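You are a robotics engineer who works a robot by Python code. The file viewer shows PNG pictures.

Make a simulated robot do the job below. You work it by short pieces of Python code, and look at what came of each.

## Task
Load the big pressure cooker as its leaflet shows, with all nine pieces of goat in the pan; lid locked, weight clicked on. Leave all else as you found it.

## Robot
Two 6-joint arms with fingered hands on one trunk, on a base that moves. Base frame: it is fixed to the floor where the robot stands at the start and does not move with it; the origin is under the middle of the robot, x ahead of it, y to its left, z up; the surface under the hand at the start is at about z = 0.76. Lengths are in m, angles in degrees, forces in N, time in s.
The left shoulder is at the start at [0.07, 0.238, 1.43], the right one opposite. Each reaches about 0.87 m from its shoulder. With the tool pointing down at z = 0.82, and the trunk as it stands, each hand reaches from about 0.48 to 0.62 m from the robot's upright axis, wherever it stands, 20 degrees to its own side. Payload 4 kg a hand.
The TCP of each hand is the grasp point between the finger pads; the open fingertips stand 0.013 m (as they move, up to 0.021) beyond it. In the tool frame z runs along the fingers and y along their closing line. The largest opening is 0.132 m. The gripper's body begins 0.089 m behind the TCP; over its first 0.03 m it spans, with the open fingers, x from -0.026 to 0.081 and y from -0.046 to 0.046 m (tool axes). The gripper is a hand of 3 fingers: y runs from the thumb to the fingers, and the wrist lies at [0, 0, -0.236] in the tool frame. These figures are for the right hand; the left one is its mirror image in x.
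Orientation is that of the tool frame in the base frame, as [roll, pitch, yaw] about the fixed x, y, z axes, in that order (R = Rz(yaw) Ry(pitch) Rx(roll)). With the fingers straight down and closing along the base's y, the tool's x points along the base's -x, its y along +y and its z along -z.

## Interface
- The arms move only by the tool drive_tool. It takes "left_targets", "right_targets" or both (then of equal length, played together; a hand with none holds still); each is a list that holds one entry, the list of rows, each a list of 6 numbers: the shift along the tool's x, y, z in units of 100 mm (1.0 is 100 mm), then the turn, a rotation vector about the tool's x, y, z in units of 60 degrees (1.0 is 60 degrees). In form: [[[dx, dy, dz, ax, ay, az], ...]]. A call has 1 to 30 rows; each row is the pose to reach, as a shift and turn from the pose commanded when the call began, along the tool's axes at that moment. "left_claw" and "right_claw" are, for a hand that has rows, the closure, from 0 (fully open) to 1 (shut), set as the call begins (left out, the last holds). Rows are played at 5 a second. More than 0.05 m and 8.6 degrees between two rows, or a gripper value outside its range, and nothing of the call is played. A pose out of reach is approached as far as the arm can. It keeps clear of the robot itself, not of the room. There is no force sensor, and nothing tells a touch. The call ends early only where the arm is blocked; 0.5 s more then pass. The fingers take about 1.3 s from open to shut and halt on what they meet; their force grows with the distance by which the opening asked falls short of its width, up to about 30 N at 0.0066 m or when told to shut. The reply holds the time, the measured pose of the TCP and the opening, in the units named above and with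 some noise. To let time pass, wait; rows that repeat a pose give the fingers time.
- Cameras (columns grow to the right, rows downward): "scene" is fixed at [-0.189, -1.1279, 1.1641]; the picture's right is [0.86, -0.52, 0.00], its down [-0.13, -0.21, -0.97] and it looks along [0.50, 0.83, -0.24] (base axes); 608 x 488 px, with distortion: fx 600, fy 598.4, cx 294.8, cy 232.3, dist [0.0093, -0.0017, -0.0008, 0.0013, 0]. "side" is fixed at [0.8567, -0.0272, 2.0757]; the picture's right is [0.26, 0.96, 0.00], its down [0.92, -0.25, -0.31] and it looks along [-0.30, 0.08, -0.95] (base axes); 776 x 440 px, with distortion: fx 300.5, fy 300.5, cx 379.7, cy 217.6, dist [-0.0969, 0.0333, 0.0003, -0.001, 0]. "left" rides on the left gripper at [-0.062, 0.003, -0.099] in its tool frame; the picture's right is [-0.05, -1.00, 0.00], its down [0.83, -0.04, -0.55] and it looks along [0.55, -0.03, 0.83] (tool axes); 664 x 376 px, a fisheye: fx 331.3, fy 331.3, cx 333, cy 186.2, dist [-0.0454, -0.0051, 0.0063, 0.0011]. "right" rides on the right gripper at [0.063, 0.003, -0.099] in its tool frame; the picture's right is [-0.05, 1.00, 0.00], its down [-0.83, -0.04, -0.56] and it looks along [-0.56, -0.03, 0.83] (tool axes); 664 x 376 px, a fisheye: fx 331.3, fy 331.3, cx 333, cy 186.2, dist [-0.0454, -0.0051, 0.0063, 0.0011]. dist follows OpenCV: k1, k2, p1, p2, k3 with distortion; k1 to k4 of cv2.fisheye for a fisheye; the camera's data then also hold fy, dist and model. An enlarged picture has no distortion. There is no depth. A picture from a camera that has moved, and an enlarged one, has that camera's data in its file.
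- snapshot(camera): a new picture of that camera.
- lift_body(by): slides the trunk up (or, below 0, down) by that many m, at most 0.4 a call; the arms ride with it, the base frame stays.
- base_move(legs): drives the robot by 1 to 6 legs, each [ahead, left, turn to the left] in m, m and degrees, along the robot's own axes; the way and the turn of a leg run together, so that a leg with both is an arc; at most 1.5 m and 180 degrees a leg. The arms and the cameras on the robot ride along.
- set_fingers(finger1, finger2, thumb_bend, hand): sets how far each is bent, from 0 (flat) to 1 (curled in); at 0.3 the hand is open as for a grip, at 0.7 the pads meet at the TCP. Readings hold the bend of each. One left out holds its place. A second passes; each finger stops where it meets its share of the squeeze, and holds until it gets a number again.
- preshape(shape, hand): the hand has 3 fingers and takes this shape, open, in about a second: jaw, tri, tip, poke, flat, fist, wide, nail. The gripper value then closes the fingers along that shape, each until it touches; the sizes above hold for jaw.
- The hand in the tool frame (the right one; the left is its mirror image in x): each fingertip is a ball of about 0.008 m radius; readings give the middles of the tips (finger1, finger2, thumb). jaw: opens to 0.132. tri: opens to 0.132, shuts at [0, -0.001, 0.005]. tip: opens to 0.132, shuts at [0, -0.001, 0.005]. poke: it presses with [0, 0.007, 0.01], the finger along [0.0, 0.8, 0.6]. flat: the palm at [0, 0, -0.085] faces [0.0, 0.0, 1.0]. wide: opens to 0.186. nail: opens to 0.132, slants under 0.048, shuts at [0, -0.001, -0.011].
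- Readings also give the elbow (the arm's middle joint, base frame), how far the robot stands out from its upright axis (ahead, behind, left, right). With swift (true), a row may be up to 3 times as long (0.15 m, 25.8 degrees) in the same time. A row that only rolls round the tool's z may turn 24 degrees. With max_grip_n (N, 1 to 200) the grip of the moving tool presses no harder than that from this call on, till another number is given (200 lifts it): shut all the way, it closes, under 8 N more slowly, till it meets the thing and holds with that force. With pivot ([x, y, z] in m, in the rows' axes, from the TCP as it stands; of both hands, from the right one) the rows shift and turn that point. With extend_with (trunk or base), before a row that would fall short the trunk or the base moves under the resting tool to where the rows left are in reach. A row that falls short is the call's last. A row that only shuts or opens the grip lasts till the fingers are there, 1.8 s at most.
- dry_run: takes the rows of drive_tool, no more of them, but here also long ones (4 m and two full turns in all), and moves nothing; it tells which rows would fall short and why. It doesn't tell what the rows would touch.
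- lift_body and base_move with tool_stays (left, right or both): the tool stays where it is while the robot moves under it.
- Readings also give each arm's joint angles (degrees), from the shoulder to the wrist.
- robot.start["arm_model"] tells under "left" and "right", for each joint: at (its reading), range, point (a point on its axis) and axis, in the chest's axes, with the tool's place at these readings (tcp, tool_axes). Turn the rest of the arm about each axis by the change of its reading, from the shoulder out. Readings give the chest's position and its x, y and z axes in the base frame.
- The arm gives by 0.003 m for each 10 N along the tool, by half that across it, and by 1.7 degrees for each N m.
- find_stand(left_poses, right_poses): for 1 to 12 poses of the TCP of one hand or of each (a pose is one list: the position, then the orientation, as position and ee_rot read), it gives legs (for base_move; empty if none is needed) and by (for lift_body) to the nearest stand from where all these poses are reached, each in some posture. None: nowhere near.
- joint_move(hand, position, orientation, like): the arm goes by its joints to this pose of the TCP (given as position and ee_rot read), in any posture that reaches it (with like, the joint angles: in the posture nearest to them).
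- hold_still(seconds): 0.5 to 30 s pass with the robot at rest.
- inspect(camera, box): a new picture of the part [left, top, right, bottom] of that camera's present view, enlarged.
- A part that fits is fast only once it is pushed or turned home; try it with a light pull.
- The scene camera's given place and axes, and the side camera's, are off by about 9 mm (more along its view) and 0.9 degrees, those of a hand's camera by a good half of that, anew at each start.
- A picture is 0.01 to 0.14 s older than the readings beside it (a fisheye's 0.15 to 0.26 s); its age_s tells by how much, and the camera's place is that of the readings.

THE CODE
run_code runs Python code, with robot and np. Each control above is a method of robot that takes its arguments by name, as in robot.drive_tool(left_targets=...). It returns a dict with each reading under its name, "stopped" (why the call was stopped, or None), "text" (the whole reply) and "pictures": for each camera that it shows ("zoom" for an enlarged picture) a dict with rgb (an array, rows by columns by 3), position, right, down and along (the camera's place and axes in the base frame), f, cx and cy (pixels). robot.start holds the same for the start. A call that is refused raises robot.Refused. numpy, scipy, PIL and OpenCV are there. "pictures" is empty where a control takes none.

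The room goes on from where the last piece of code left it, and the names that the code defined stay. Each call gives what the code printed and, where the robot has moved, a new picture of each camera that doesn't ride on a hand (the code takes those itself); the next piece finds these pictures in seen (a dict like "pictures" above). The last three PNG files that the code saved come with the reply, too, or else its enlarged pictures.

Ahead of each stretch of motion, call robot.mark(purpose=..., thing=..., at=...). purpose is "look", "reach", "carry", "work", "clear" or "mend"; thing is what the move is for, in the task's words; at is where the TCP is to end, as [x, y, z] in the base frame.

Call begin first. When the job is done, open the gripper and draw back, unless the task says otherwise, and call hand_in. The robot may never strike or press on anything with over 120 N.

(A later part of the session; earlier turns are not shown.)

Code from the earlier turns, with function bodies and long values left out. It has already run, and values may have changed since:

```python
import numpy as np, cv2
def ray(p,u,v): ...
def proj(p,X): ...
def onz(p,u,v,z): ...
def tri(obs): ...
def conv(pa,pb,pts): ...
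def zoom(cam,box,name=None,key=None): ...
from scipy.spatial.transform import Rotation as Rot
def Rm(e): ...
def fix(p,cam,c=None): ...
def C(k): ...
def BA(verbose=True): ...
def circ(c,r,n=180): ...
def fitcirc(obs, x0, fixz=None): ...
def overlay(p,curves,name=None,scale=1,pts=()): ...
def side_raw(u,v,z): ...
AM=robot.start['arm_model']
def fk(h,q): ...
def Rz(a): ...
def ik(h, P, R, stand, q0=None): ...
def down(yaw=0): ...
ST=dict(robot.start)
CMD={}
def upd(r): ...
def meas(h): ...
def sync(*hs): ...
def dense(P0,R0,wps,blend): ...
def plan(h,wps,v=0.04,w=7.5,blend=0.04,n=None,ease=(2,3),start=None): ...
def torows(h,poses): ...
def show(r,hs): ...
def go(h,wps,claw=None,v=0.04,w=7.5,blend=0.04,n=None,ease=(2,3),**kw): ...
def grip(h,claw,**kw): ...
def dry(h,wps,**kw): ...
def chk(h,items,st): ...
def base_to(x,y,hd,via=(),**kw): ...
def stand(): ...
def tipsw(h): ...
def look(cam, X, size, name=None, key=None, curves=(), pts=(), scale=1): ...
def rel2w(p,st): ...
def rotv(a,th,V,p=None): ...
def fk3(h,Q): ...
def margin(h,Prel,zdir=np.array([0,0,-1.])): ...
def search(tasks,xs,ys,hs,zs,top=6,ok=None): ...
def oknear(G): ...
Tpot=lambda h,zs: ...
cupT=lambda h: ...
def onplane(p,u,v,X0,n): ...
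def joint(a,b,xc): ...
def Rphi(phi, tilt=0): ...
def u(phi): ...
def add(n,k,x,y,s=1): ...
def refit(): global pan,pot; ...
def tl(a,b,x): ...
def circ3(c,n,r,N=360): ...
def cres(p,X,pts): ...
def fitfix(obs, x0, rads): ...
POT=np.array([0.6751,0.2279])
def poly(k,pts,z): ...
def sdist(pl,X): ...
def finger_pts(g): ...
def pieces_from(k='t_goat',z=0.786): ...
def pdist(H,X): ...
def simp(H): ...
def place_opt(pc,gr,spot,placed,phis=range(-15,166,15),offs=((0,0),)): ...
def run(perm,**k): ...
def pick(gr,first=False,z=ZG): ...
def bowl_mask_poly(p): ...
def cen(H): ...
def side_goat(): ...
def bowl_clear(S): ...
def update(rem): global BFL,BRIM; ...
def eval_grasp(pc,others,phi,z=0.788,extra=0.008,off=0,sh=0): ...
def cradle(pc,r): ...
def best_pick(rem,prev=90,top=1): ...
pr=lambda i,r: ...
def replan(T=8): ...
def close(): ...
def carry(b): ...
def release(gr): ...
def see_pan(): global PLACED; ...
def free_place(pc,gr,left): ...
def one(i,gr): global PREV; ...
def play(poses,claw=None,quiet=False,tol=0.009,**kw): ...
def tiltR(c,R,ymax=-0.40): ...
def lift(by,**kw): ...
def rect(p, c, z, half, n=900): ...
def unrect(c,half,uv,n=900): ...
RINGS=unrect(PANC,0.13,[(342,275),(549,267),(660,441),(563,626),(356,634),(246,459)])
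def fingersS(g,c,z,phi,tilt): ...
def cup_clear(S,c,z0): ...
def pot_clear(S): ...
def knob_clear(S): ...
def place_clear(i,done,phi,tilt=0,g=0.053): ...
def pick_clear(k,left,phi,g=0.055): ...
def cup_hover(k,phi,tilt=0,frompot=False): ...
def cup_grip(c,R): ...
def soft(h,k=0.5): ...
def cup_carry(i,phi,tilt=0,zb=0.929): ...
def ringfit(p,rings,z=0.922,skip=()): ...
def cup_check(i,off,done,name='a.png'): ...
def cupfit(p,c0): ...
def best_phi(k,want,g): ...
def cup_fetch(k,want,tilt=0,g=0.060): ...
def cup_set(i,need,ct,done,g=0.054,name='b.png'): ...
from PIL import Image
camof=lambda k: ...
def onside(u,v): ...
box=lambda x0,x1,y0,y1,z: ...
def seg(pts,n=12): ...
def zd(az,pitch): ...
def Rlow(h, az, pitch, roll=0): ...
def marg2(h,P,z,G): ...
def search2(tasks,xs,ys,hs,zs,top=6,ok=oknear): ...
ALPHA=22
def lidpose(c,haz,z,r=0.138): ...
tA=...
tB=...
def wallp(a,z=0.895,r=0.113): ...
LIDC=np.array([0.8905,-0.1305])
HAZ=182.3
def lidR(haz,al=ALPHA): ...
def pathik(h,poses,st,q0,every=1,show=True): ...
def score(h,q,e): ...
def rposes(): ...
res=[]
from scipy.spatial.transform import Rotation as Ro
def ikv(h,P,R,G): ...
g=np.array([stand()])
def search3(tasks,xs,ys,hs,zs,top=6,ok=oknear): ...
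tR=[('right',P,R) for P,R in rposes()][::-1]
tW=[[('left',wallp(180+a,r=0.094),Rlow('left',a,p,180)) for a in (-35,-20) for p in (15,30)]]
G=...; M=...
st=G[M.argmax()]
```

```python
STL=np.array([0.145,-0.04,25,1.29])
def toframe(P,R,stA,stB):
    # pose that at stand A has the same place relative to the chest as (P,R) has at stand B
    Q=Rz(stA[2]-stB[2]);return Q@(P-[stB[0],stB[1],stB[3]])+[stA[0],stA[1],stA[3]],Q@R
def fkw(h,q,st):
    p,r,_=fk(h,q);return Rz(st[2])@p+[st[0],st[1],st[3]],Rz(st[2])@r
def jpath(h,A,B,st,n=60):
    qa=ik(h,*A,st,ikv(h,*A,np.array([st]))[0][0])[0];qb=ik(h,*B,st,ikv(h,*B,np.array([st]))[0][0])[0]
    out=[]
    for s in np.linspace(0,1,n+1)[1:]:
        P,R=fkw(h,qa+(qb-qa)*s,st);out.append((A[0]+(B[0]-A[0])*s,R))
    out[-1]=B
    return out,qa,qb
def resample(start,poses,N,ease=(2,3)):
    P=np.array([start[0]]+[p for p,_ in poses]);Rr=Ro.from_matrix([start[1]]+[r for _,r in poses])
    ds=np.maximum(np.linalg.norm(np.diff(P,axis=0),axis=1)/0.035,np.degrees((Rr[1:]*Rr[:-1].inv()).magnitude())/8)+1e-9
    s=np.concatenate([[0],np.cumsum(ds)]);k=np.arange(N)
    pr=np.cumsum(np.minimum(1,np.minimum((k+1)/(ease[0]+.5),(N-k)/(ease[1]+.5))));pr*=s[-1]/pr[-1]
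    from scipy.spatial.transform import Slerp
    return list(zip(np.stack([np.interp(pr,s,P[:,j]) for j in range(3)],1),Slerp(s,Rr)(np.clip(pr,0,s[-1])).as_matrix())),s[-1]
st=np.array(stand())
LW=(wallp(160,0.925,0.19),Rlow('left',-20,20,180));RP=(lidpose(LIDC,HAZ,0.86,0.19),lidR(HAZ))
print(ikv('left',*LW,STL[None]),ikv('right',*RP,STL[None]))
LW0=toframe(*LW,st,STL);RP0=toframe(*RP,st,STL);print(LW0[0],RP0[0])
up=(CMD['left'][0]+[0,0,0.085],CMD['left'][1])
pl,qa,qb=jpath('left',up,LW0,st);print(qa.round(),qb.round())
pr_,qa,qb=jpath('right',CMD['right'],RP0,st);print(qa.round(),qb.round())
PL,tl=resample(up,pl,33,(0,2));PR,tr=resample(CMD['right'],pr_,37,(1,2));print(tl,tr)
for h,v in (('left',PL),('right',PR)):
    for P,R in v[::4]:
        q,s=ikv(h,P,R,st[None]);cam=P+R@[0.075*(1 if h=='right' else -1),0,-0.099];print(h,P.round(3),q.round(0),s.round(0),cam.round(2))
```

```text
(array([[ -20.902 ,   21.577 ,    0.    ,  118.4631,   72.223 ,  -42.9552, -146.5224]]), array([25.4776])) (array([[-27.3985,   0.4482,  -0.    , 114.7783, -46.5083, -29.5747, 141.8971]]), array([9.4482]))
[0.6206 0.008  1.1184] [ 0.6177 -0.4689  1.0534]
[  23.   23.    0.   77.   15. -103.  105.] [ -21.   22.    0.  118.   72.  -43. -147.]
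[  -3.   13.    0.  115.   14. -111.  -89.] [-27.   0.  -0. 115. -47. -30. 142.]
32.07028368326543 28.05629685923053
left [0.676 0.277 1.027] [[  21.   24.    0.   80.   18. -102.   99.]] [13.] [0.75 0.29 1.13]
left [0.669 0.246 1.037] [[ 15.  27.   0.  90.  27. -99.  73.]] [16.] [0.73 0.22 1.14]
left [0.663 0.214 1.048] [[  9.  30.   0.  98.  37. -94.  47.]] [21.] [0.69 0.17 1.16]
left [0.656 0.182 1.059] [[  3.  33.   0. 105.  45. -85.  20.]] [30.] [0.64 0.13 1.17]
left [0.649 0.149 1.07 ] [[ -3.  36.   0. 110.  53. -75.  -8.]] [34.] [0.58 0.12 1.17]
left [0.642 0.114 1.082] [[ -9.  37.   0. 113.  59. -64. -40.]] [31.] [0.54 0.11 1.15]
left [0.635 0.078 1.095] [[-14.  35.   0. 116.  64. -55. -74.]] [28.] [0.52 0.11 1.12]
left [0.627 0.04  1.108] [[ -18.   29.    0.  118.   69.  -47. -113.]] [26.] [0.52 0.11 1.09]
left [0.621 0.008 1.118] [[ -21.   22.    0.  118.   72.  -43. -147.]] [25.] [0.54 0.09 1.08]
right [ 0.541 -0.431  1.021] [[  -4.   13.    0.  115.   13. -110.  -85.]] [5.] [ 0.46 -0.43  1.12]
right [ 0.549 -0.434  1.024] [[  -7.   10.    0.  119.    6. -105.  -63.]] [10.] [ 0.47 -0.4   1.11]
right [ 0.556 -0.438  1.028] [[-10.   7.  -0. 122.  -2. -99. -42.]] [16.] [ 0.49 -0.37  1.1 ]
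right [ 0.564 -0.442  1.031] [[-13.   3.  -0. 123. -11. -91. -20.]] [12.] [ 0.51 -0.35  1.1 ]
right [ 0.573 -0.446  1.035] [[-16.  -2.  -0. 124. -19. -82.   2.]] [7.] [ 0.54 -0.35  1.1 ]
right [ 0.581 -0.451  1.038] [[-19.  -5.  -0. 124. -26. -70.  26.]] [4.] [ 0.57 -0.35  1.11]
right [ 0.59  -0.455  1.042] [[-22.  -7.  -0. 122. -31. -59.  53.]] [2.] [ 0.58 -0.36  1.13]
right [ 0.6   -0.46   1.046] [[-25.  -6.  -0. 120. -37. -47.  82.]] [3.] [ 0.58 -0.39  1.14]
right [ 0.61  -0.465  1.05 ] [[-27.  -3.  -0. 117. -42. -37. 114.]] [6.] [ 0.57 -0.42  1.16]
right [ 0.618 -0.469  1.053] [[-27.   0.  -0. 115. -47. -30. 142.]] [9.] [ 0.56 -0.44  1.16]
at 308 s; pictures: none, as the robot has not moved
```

```python
def torows(h,poses):
    P0,R0=CMD[h];out=[];prev=np.zeros(3)
    for P,R in poses:
        v=Rot.from_matrix(R0.T@R).as_rotvec();n=np.linalg.norm(v)
        if n>1.5:
            alt=v/n*(n-2*np.pi)
            if np.linalg.norm(alt-prev)<np.linalg.norm(v-prev): v=alt
        prev=v;out.append([*map(float,R0.T@(P-P0)*10),*map(float,np.degrees(v)/60)])
    return out
def jpath(h,A,B,st,n=60):
    qa=ik(h,*A,st,ikv(h,*A,np.array([st]))[0][0])[0];qb=ik(h,*B,st,ikv(h,*B,np.array([st]))[0][0])[0]
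    out=[fkw(h,qa+(qb-qa)*s,st) for s in np.linspace(0,1,n+1)[1:]];out[-1]=B
    return out,qa,qb
up=(CMD['left'][0]+[0,0,0.075],CMD['left'][1])
pl,_,_=jpath('left',up,LW0,st);pr_,_,_=jpath('right',CMD['right'],RP0,st)
PL,tl=resample(up,pl,35,(0,2));PR,tr=resample(CMD['right'],pr_,39,(1,2))
P0,R0=CMD['left']
PL=[(P0+[0,0,d],R0) for d in (0.008,0.025,0.05,0.075)]+PL
print(tl,tr,len(PL),len(PR))
for h,v in (('left',PL),('right',PR)):
    print(h,np.array([p for p,_ in v[::4]]).round(3).tolist(),min(ikv(h,P,R,st[None])[1][0] for P,R in v[4:]))
    print(max(np.degrees(Ro.from_matrix(a[1].T@b[1]).magnitude()) for a,b in zip(v[:-1],v[1:])),max(np.linalg.norm(a[0]-b[0]) for a,b in zip(v[:-1],v[1:])))
idx=[int(round(i)) for i in np.linspace(0,38,30)]
print(robot.dry_run(left_targets=[torows('left',[PL[i] for i in idx])],right_targets=[torows('right',[PR[i] for i in idx])])['text'][:600])
```

```text
32.04023848318373 28.05629685923053 39 39
left [[0.677, 0.284, 0.947], [0.679, 0.277, 1.01], [0.684, 0.246, 0.998], [0.686, 0.211, 0.991], [0.685, 0.175, 0.992], [0.68, 0.137, 1.0], [0.671, 0.1, 1.015], [0.659, 0.066, 1.038], [0.644, 0.036, 1.069], [0.626, 0.013, 1.106]] 15.315985214567675
7.494546551451356 0.025000000000000022
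right [[0.542, -0.432, 1.019], [0.556, -0.442, 1.008], [0.569, -0.454, 1.0], [0.581, -0.467, 0.997], [0.591, -0.479, 0.998], [0.6, -0.488, 1.003], [0.607, -0.495, 1.011], [0.613, -0.496, 1.023], [0.617, -0.489, 1.036], [0.618, -0.475, 1.05]] 9.44824438730116
5.92720636627043 0.005516813972311595
every row is in reach
left fingertips at the last pose, as now bent (base frame): [[0.596, -0.016, 1.106], [0.602, -0.022, 1.128], [0.648, 0.03, 1.117]]
right fingertips at the last pose, as now bent (base frame): [[0.611, -0.51, 1.061], [0.604, -0.506, 1.039], [0.637, -0.437, 1.05]]
at 308 s; pictures: scene, side
```

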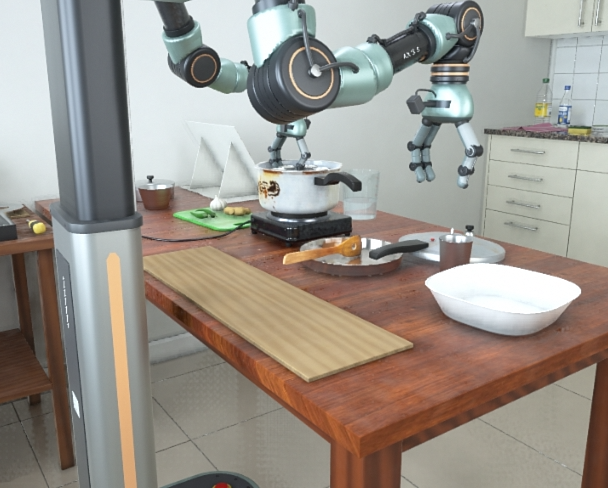

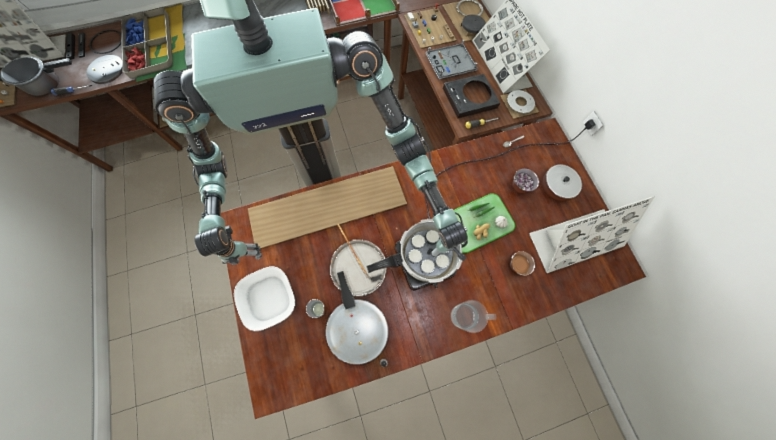

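```python
pl=[(up[0]+(LW0[0]-up[0])*s+[0,0,0.02*np.sin(np.pi*s)],R) for (P,R),s in zip(pl,np.linspace(0,1,61)[1:])];pl[-1]=LW0
PL,tl=resample(up,pl,35,(0,2));PL=[(P0+[0,0,d],R0) for d in (0.008,0.025,0.05,0.075)]+PL
print(min(ikv('left',P,R,st[None])[1][0] for P,R in PL[4:]))
robot.mark(purpose='clear',thing='sanna cup',at=[float(v) for v in PL[8][0]])
play({'left':PL[:9],'right':PR[:9]},quiet=True)
robot.mark(purpose='reach',thing='lid',at=[float(v) for v in RP0[0]])
r=play({'left':PL[9:],'right':PR[9:]},{'left':0.0,'right':1-0.078/0.186},max_grip_n=200)
print(ST['left_joint angles'],ST['right_joint angles'])
t=look('side',[POT[0],POT[1],0.945],0.14,'a.png','T_pot',curves=[np.concatenate([circ([*r_,0.945],0.0255,36) for r_ in RINGS]),circ([POT[0],POT[1],0.9545],0.11,90)],scale=1.6)
```

```text
13.799407449079013
left pos [0.6203 0.0093 1.1182] err mm [-0.3  1.3 -0.2] rot err [-0.   0.   0.1] gap 0.1319 q [-21.2, 22.1, 0.0, 118.9, 72.6, -42.5, -146.5]
right pos [ 0.6184 -0.4725  1.0515] err mm [ 0.7 -3.6 -1.9] rot err [ 0.1  0.2 -0. ] gap 0.0778 q [-27.4, 1.2, 0.0, 114.8, -46.4, -29.8, 142.6]
t 317.4 stand [ 0.158 -0.138 -0.688  1.484] stopped None
[-21.2, 22.1, 0.0, 118.9, 72.6, -42.5, -146.5] [-27.4, 1.2, 0.0, 114.8, -46.4, -29.8, 142.6]
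at 317 s; pictures: scene, side, a.png
```

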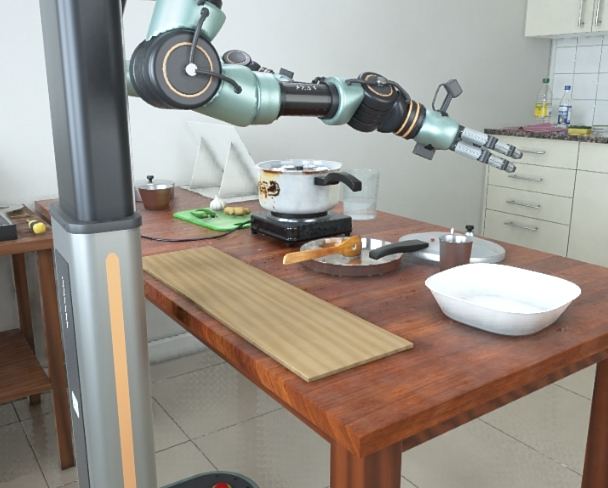

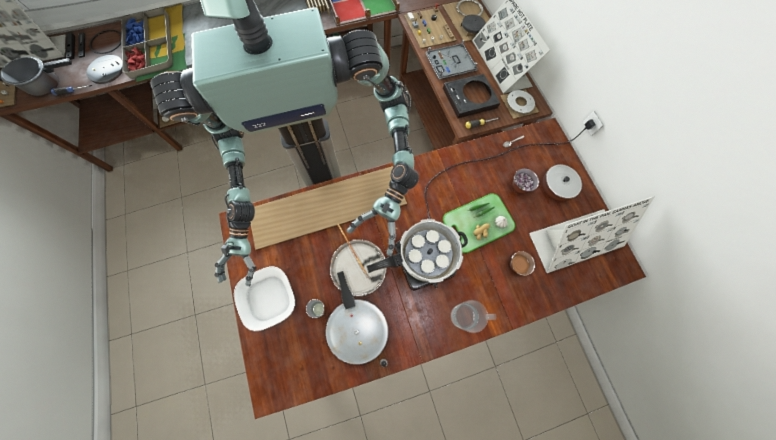

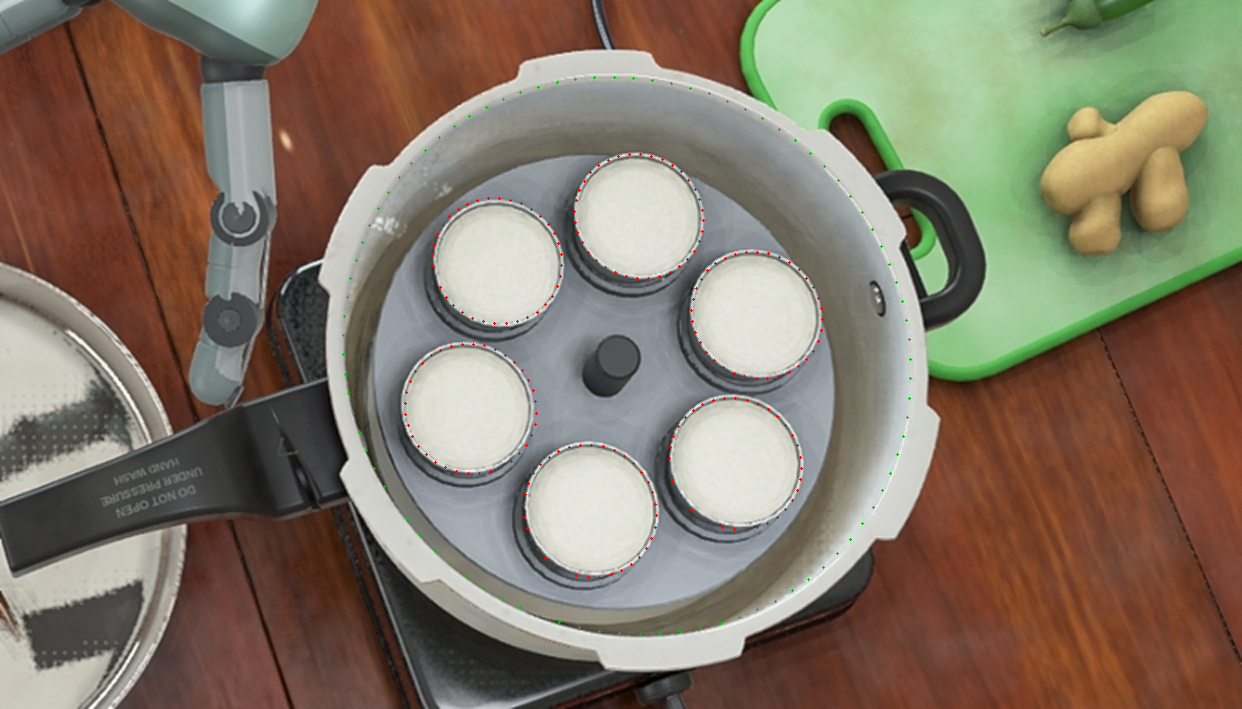

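```python
T=C('T_pot')
ang=np.arange(0,360,0.5);rr=np.arange(0.100,0.132,0.0002)
A,Rr_=np.meshgrid(np.radians(ang),rr)
X=np.stack([POT[0]+Rr_*np.cos(A),POT[1]+Rr_*np.sin(A),np.full_like(A,0.9545)],-1)
q=proj(T,X.reshape(-1,3)).reshape(*A.shape,2).astype(np.float32)
pol=cv2.remap(T['rgb'],q[...,0],q[...,1],cv2.INTER_CUBIC)
pol=cv2.resize(pol,None,fx=2,fy=2)
for a in range(0,360,10): cv2.line(pol,(a*4,0),(a*4,14),(255,0,0),1);cv2.putText(pol,str(a),(a*4+1,26),0,0.35,(255,0,0),1)
for r_ in (0.11,0.115,0.12,0.125): pol[int((r_-0.1)/0.0001),::8]=(0,0,255)
Image.fromarray(pol).save('a.png')
S=look('scene',[POT[0],POT[1],0.90],0.12,'b.png','S_pot',curves=[circ([POT[0],POT[1],z],0.113,90) for z in (0.87,0.895,0.92)]+[circ([POT[0],POT[1],0.9545],0.122,90)],scale=2)
```

```text
at 317 s; pictures: a.png, b.png
```

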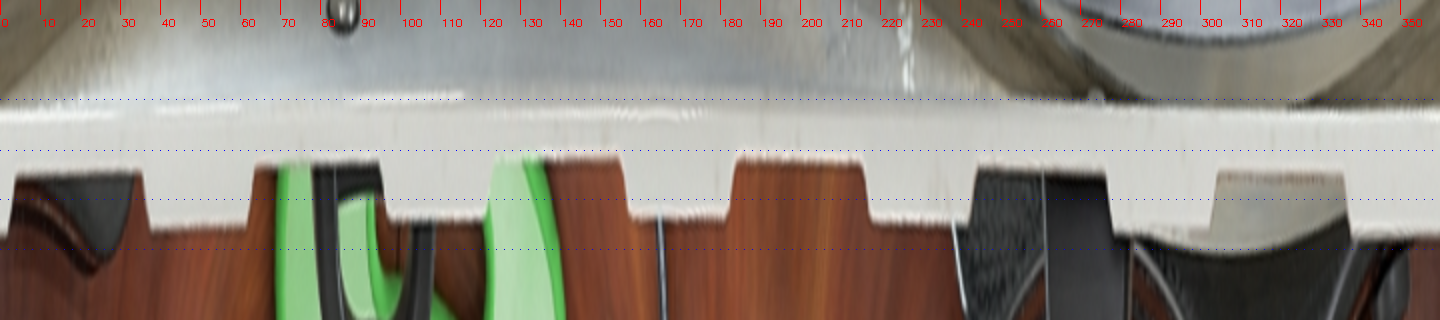

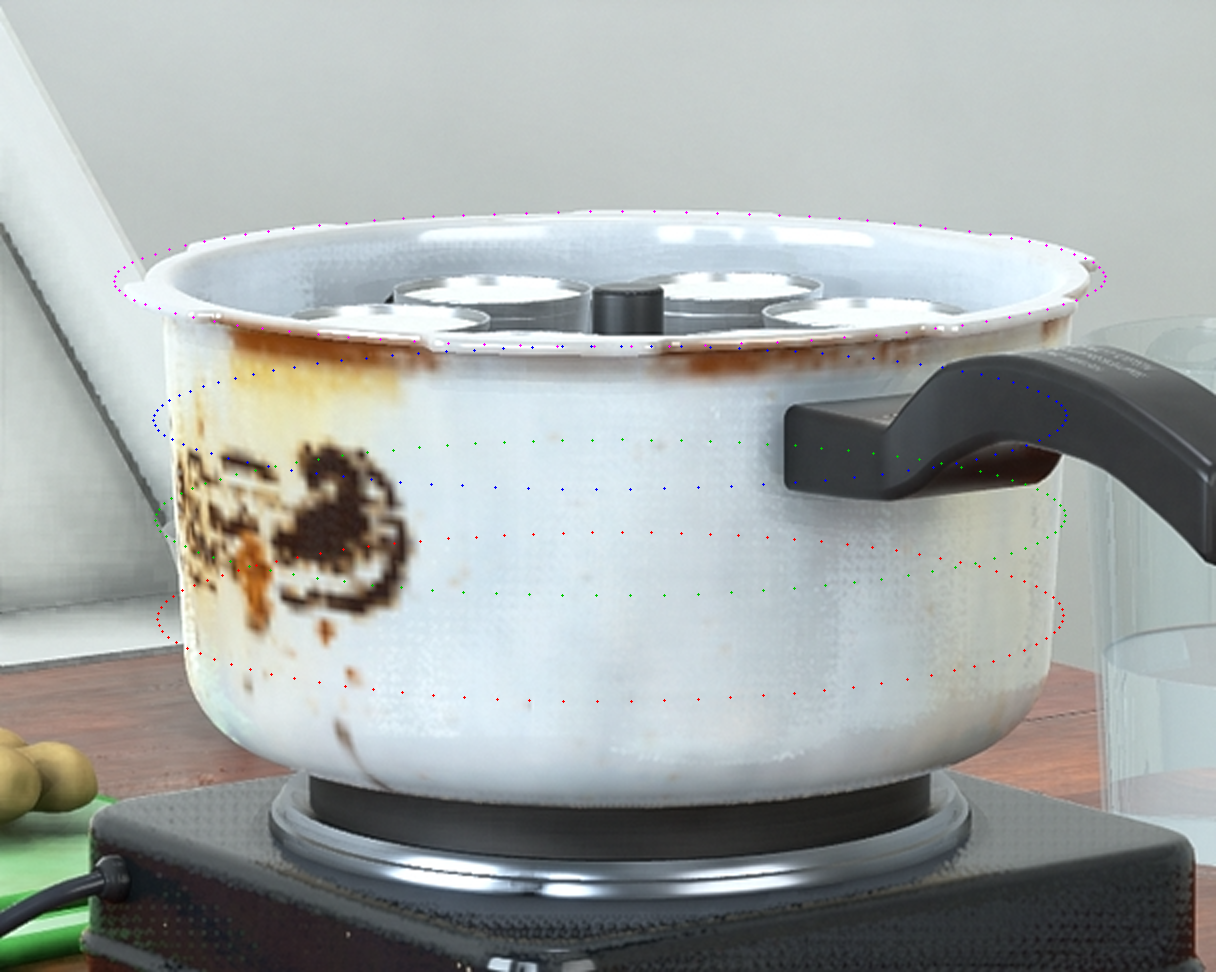

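```python
POT=np.array([0.6762,0.2274]);POT3=np.array([*POT,0.])
robot.mark(purpose='reach',thing='lid',at=[float(RP[0][0]),float(RP[0][1]),1.05])
base_to(*STL[:3])
print(stand())
for h in ('left','right'): print(h,tipsw(h).round(3))
a=look('right',[0.76,-0.135,0.80],0.16,'a.png','R_l0',curves=[circ([*LIDC,0.772],0.1264,72)],scale=1.4)
```

```text
[[0.007938788307937936, 0.09958861319570741, 25.68758510654943]]
left pos [0.495  0.2946 1.1184] err mm [0. 0. 0.] rot err [0. 0. 0.] gap 0.1319 q [-21.2, 22.1, 0.0, 118.9, 72.6, -42.5, -146.5]
right pos [ 0.7019 -0.1387  1.0528] err mm [0. 0. 0.] rot err [0. 0. 0.] gap 0.0778 q [-27.4, 1.1, 0.0, 114.8, -46.3, -29.8, 142.4]
t 319.7 stand [ 0.143 -0.039 25.03   1.484] stopped None
(0.1432, -0.0388, 25.030046461107844, 1.4836)
left [[0.471 0.225 1.106]
 [0.478 0.221 1.128]
 [0.524 0.364 1.117]]
right [[ 0.714 -0.185  1.062]
 [ 0.704 -0.186  1.041]
 [ 0.703 -0.09   1.052]]
at 320 s; pictures: scene, side, a.png
```

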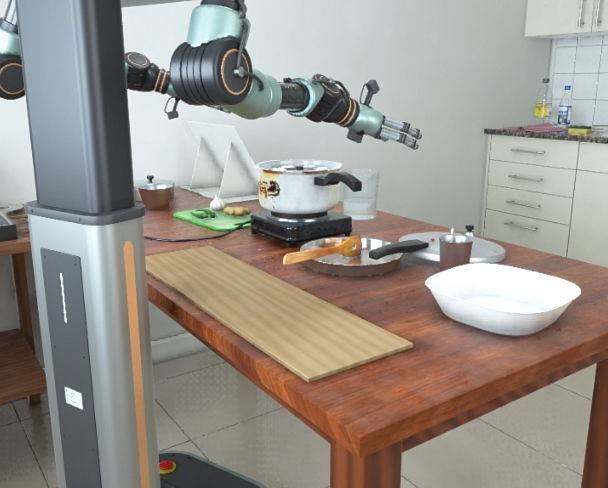

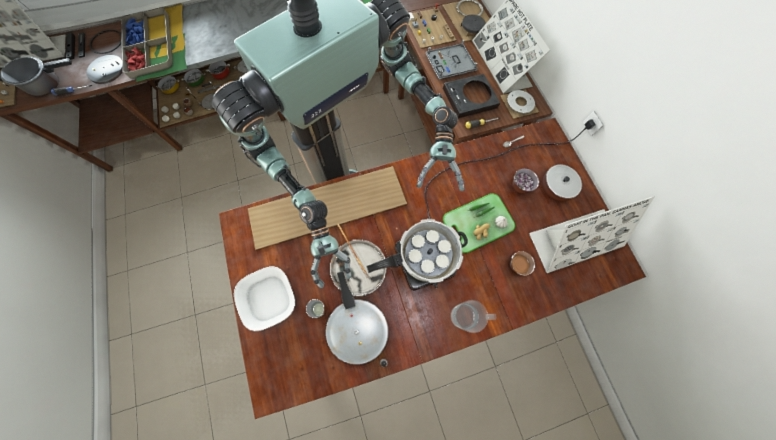

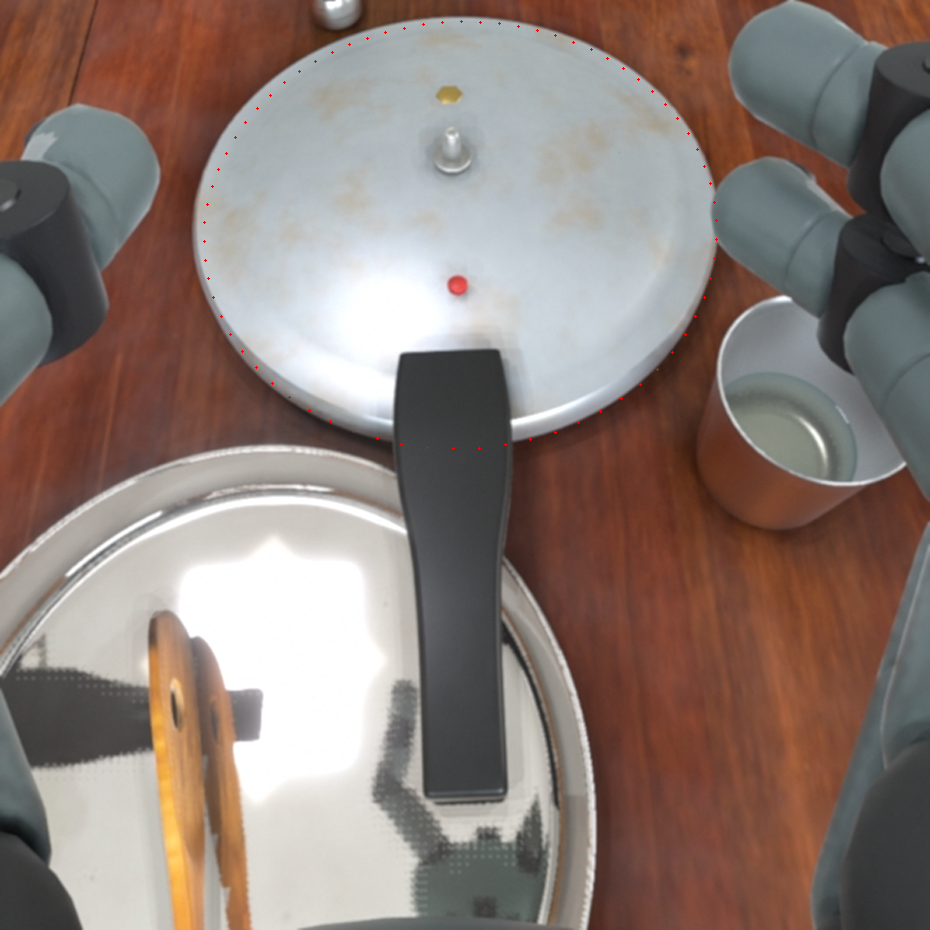

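```python
R0_=C('R_l0')
print('spatula',tri([(R0_,160/1.4,615/1.4),(C('S_lid'),163,218)]))
robot.mark(purpose='reach',thing='lid',at=[0.702,-0.139,0.865])
lift(-0.188)
a=look('right',[0.77,-0.135,0.80],0.15,'a.png','R_l1',curves=[circ([*LIDC,0.772],0.1264,72)],scale=1.5)
b=robot.snapshot(camera='left')['pictures']['left'];Image.fromarray(cv2.resize(b['rgb'][::-1,::-1],None,fx=1.8,fy=1.8,interpolation=cv2.INTER_CUBIC)).save('b.png')
```

```text
spatula (array([ 0.6874, -0.029 ,  0.8104]), [0.0029461715125616125, 0.0029461715125615783])
left pos [0.4946 0.2939 0.932 ] err mm [0. 0. 0.] rot err [0. 0. 0.] gap 0.1319 q [-21.3, 22.3, 0.0, 119.2, 72.4, -42.5, -146.1]
right pos [ 0.7023 -0.139   0.8649] err mm [0. 0. 0.] rot err [0. 0. 0.] gap 0.0778 q [-27.4, 1.1, 0.0, 115.0, -46.0, -29.9, 142.0]
t 322.5 stand [ 0.144 -0.04  25.025  1.296] stopped None
at 322 s; pictures: scene, side, a.png, b.png
```

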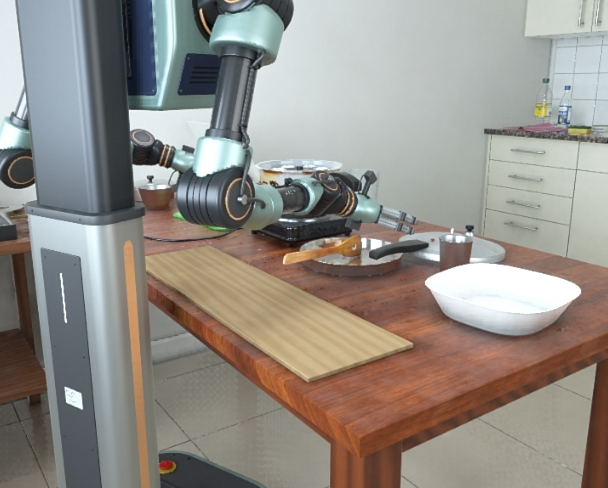

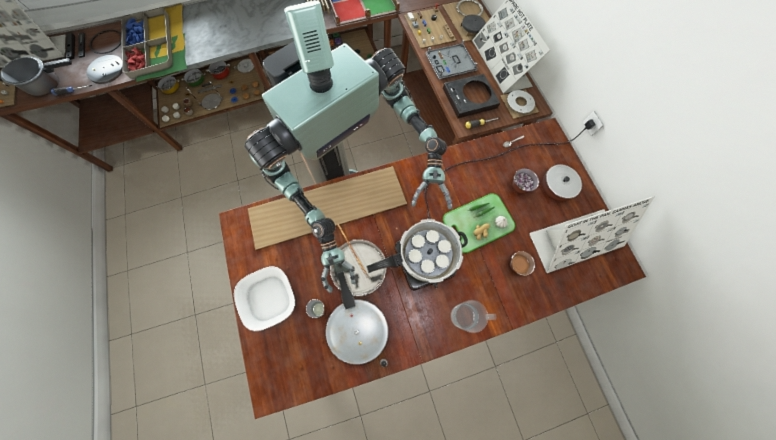

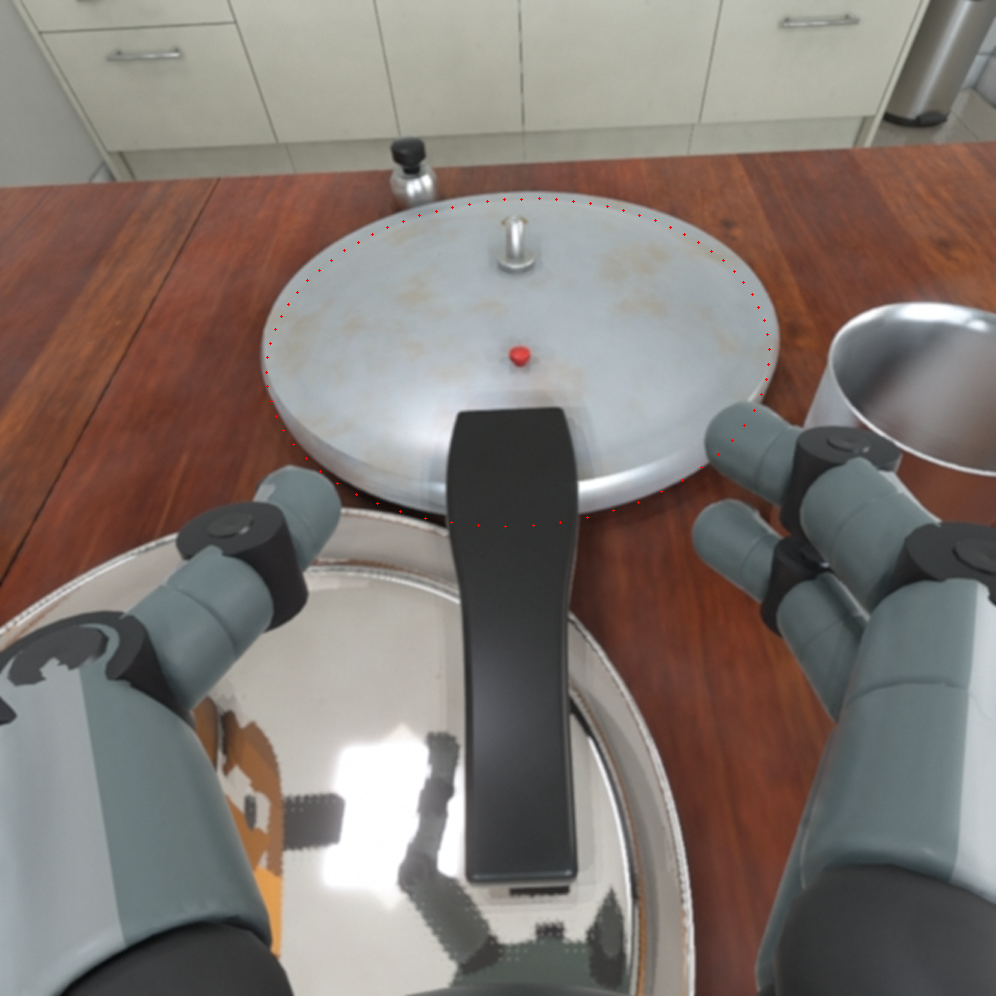

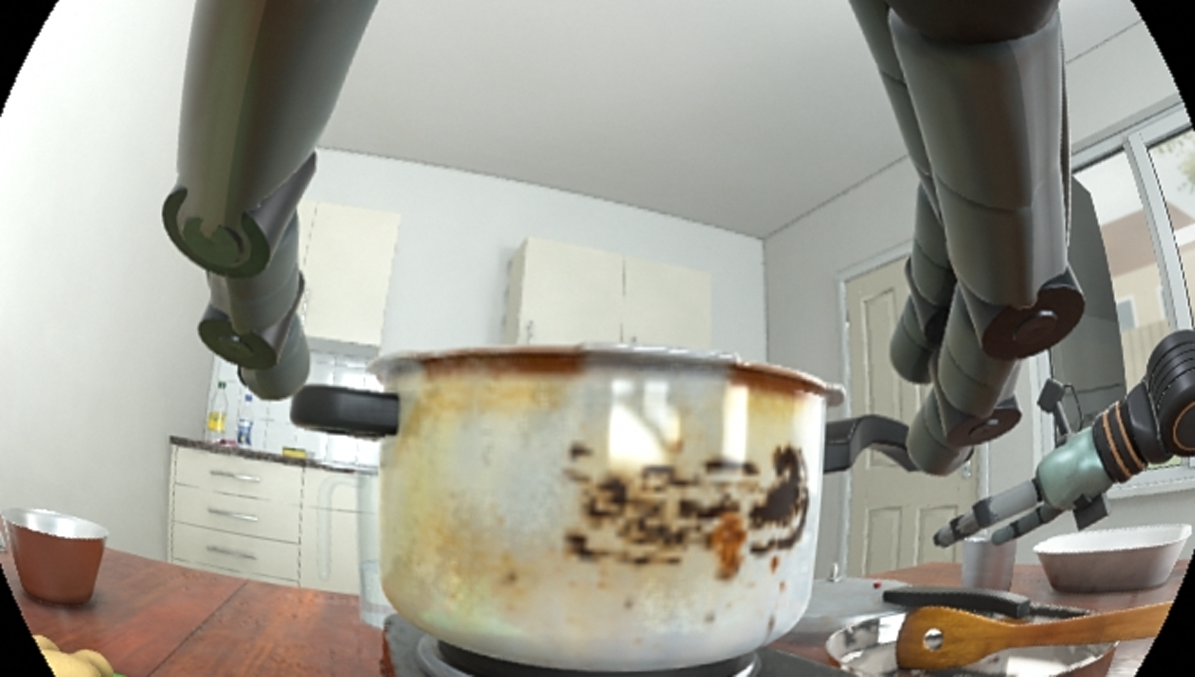

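```python
P,R=meas('right')
def grid_tool(xs_,zs_,y=0): return P+np.array([[x,y,z] for x in xs_ for z in zs_])@R.T
cv=[grid_tool(np.arange(-0.06,0.041,0.01),np.arange(-0.17,-0.079,0.01)),grid_tool([0],np.arange(-0.17,0.01,0.002)),grid_tool(np.arange(-0.06,0.04,0.002),[-0.1])]
a=look('scene',P+R@[-0.01,0,-0.09],0.09,'a.png','S_h3',curves=cv,scale=2)
b=look('left',P+R@[-0.01,0,-0.09],0.11,'b.png','L_h3',curves=cv,scale=1.5)
```

```text
at 322 s; pictures: a.png, b.png
```

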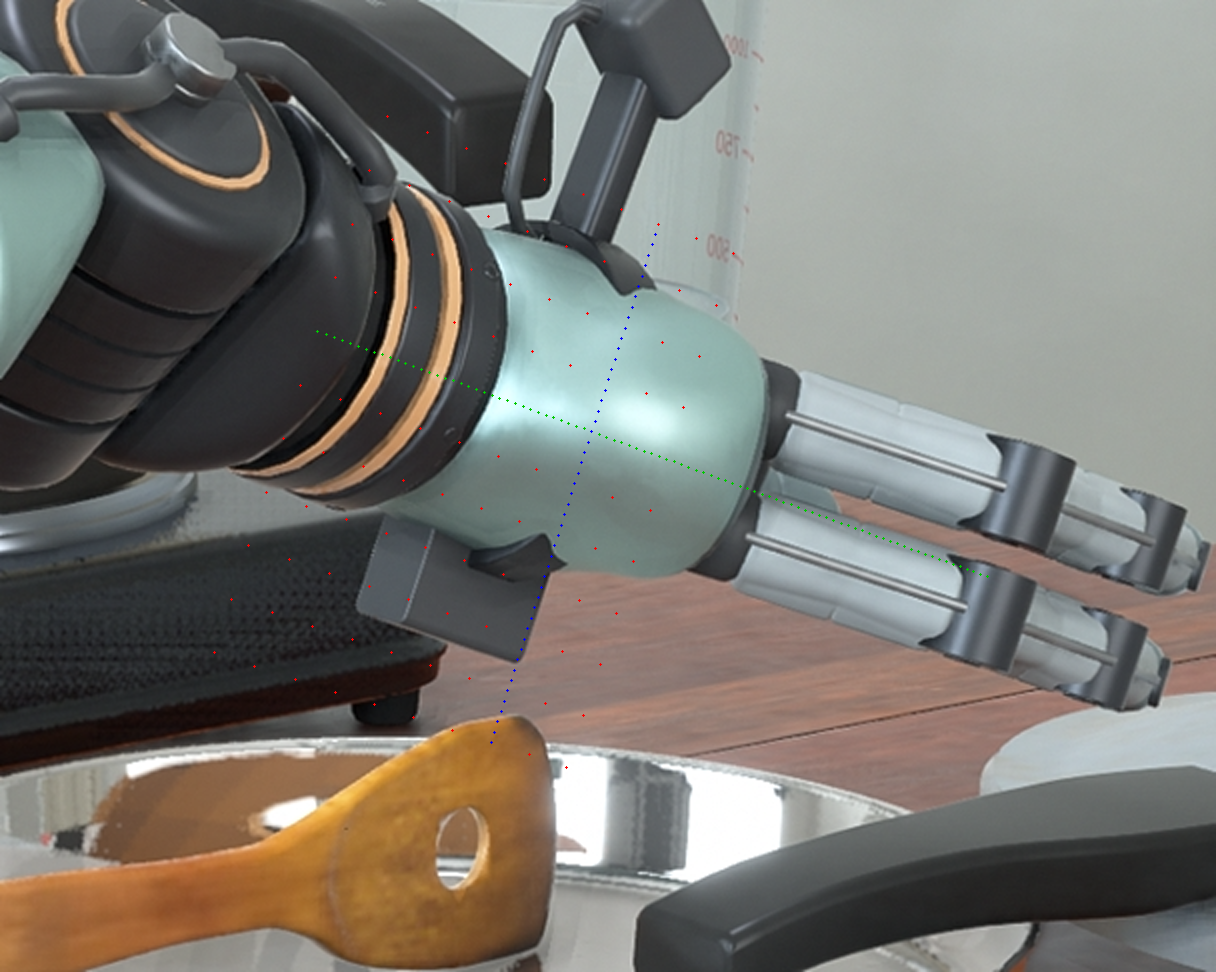

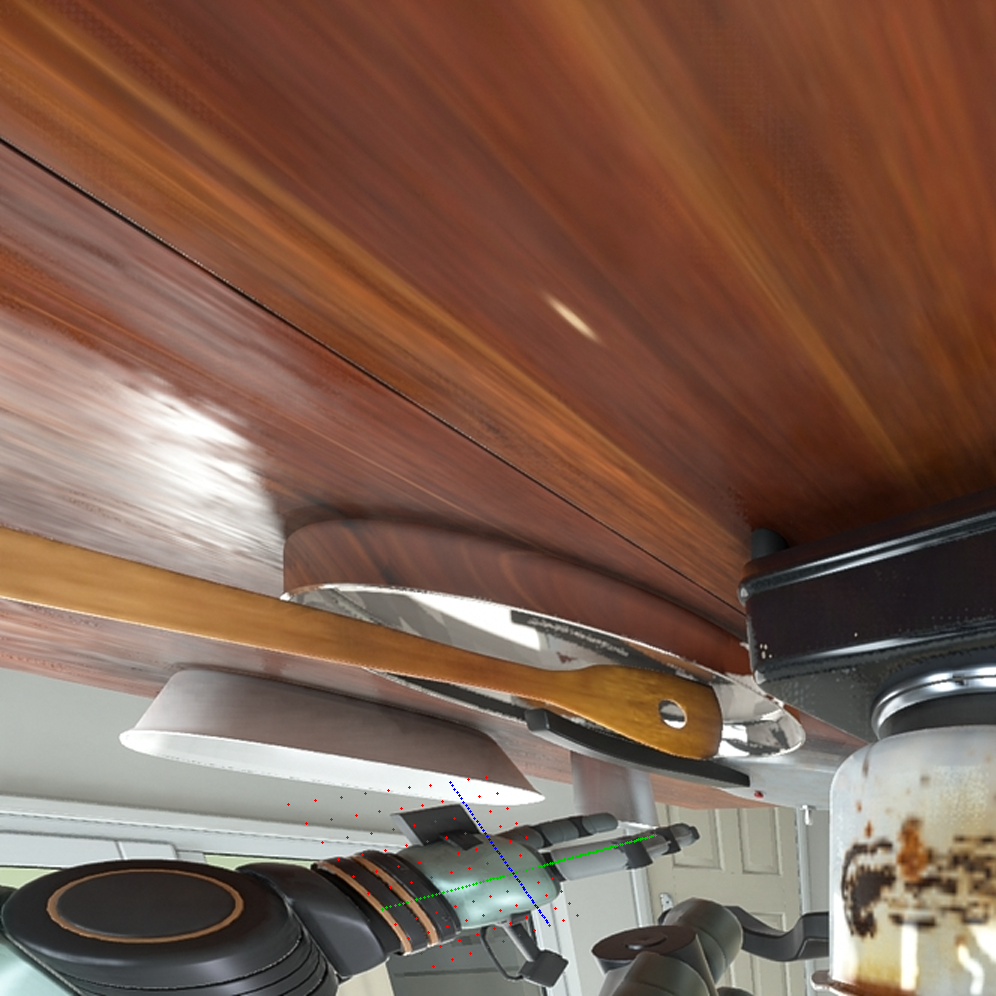

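```python
R1=C('R_l1');k=1.5
for n,uv,z in [('root+y',(458,411),0.8065),('root-y',(562,407),0.8065),('wide+y',(447,490),0.806),('wide-y',(578,487),0.806),('tail+y',(468,878),0.802),('tail-y',(577,876),0.802),('red',(520,353),0.8076),('vent top',(514,219),0.8253),('vent base',(517,262),0.802)]:
    print(n,onz(R1,uv[0]/k,uv[1]/k,z).round(4))
for n,a,b in [('red',(520,353),(457,284)),('vent top',(514,219),(452,133)),('root+y',(458,411),(401,353)),('root-y',(562,407),(499,349))]:
    print(n,tri([(R1,a[0]/k,a[1]/k),(C('R_l0'),b[0]/1.4,b[1]/1.4)]))
print('weight top',tri([(R1,408/k,143/k),(C('S_w'),319,172)]))
```

```text
root+y [ 0.7931 -0.1139  0.8065]
root-y [ 0.7945 -0.1532  0.8065]
wide+y [ 0.7556 -0.1132  0.806 ]
wide-y [ 0.7565 -0.1581  0.806 ]
tail+y [ 0.6401 -0.1286  0.802 ]
tail-y [ 0.641  -0.1548  0.802 ]
red [ 0.8243 -0.1366  0.8076]
vent top [ 0.8923 -0.133   0.8253]
vent base [ 0.8975 -0.133   0.802 ]
red (array([ 0.8235, -0.1346,  0.8082]), [0.0020661759387848324, 0.0020661759387848363])
vent top (array([ 0.8919, -0.1314,  0.8255]), [0.0016458125895161832, 0.0016458125895161292])
root+y (array([ 0.7921, -0.1121,  0.8071]), [0.002031311153179174, 0.0020313111531792155])
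root-y (array([ 0.7931, -0.1516,  0.8079]), [0.0015020664455729978, 0.0015020664455729937])
weight top (array([ 1.0313, -0.0619,  0.7991]), [0.00028138233129252634, 0.00028138233129277235])
at 322 s; pictures: none, as the robot has not moved
```

```python
GP=np.array([0.753,-0.1352,0.802]);GR=Rlow('right',3.0,22)
robot.mark(purpose='reach',thing='lid',at=[float(v) for v in GP])
go('right',[(GP+[-0.004,0,0.02],GR,0.015),(GP,GR)],v=0.02,ease=(2,3))
print(tipsw('right').round(4))
a=look('scene',[0.715,-0.14,0.81],0.08,'a.png','S_g0',scale=2)
b=look('right',[0.79,-0.135,0.80],0.12,'b.png','R_g0',scale=1.5)
```

```text
right pos [ 0.7533 -0.1342  0.8005] err mm [ 0.3  1.  -1.5] rot err [-0.   0.1 -0.2] gap 0.0779 q [-16.8, 4.3, 0.0, 95.6, -56.4, -24.2, 157.2]
t 324.1 stand [ 0.144 -0.04  25.025  1.296] stopped None
[[ 0.7656 -0.1808  0.8095]
 [ 0.7557 -0.181   0.7885]
 [ 0.7544 -0.086   0.7993]]
at 324 s; pictures: scene, side, a.png, b.png
```

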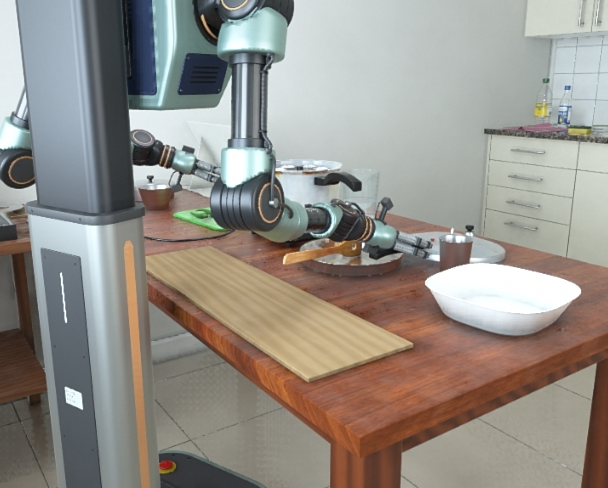

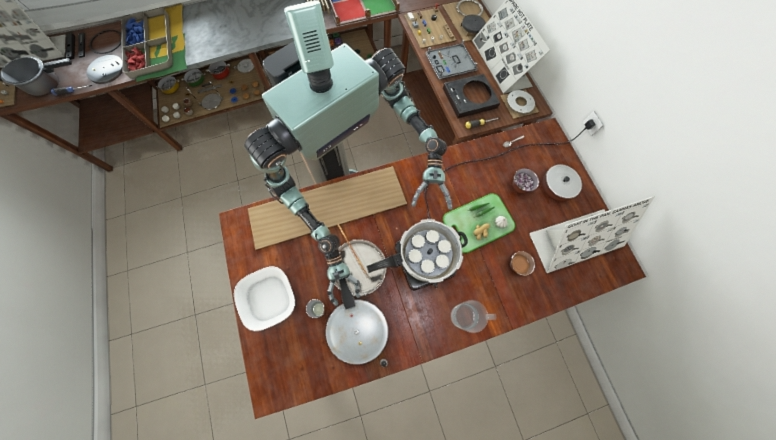

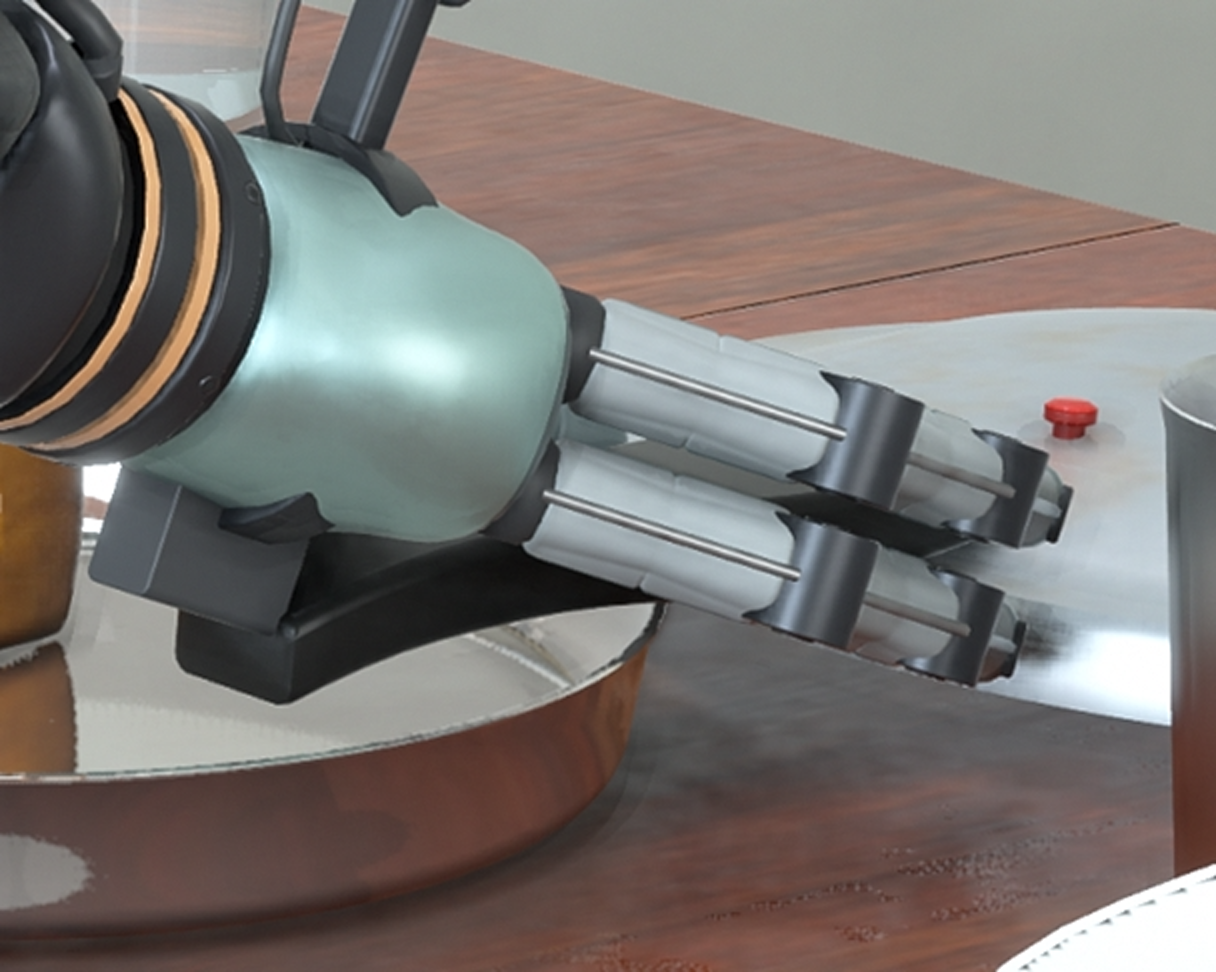

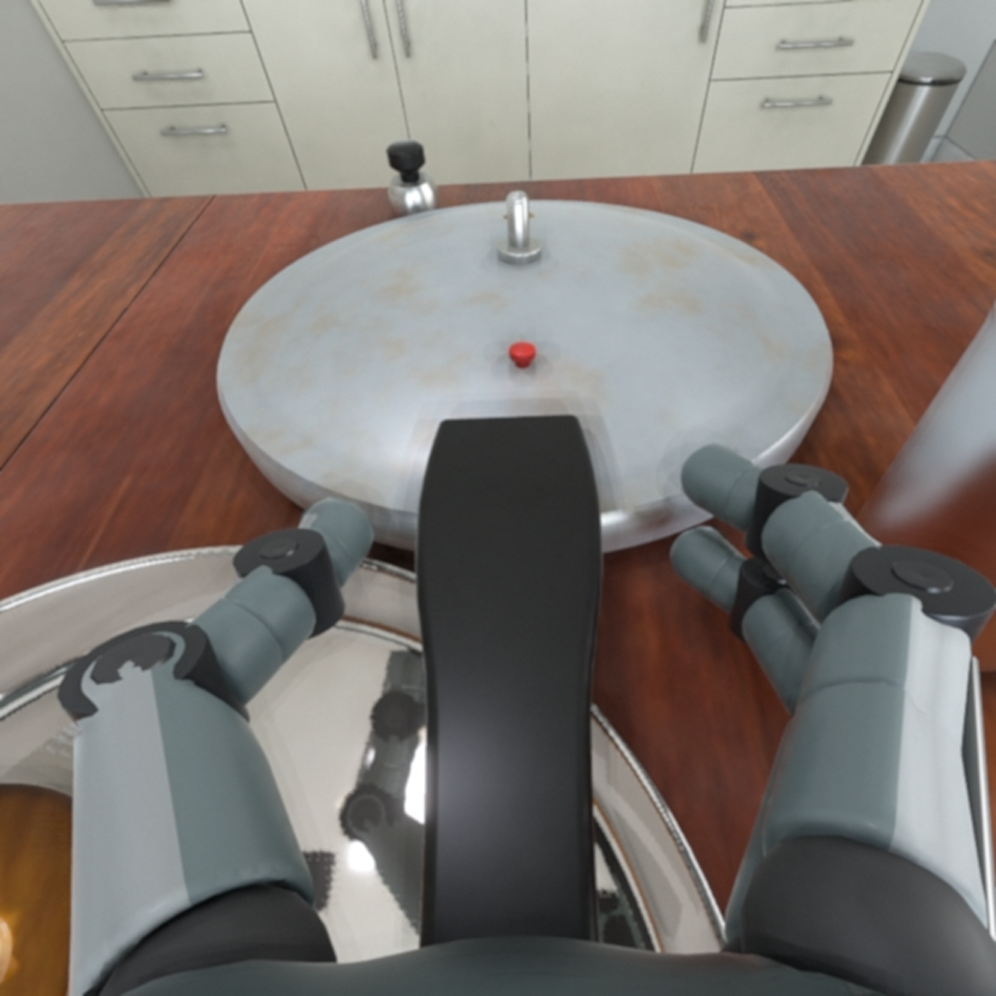

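```python
R2=C('R_g0');k=1.5
print('red',onz(R2,522/k,351/k,0.8076).round(4),'vent',onz(R2,517/k,194/k,0.8253).round(4),'scene red',onz(C('S_g0'),1070/2,405/2,0.8076).round(4))
robot.mark(purpose='reach',thing='lid',at=[float(v) for v in GP])
grip('right',1.0,max_grip_n=30)
print(ST['right_finger_gap'],ST['right_bend']);print(tipsw('right').round(4))
a=look('scene',[0.715,-0.14,0.81],0.08,'a.png','S_g1',scale=2)
b=look('right',[0.79,-0.135,0.80],0.12,'b.png','R_g1',scale=1.5)
```

```text
red [ 0.819  -0.1357  0.8076] vent [ 0.8839 -0.1324  0.8253] scene red [ 0.8234 -0.134   0.8076]
right pos [ 0.7534 -0.1343  0.8004] err mm [ 0.4  0.9 -1.6] rot err [-0.   0.1 -0.2] gap 0.0407 q [-16.8, 4.3, 0.0, 95.6, -56.3, -24.3, 157.1]
t 326.2 stand [ 0.143 -0.04  25.025  1.295] stopped None
0.0407 [0.6, 0.6, 0.55]
[[ 0.7634 -0.1585  0.8095]
 [ 0.7547 -0.1583  0.7871]
 [ 0.7558 -0.1029  0.7994]]
at 326 s; pictures: scene, side, a.png, b.png
```

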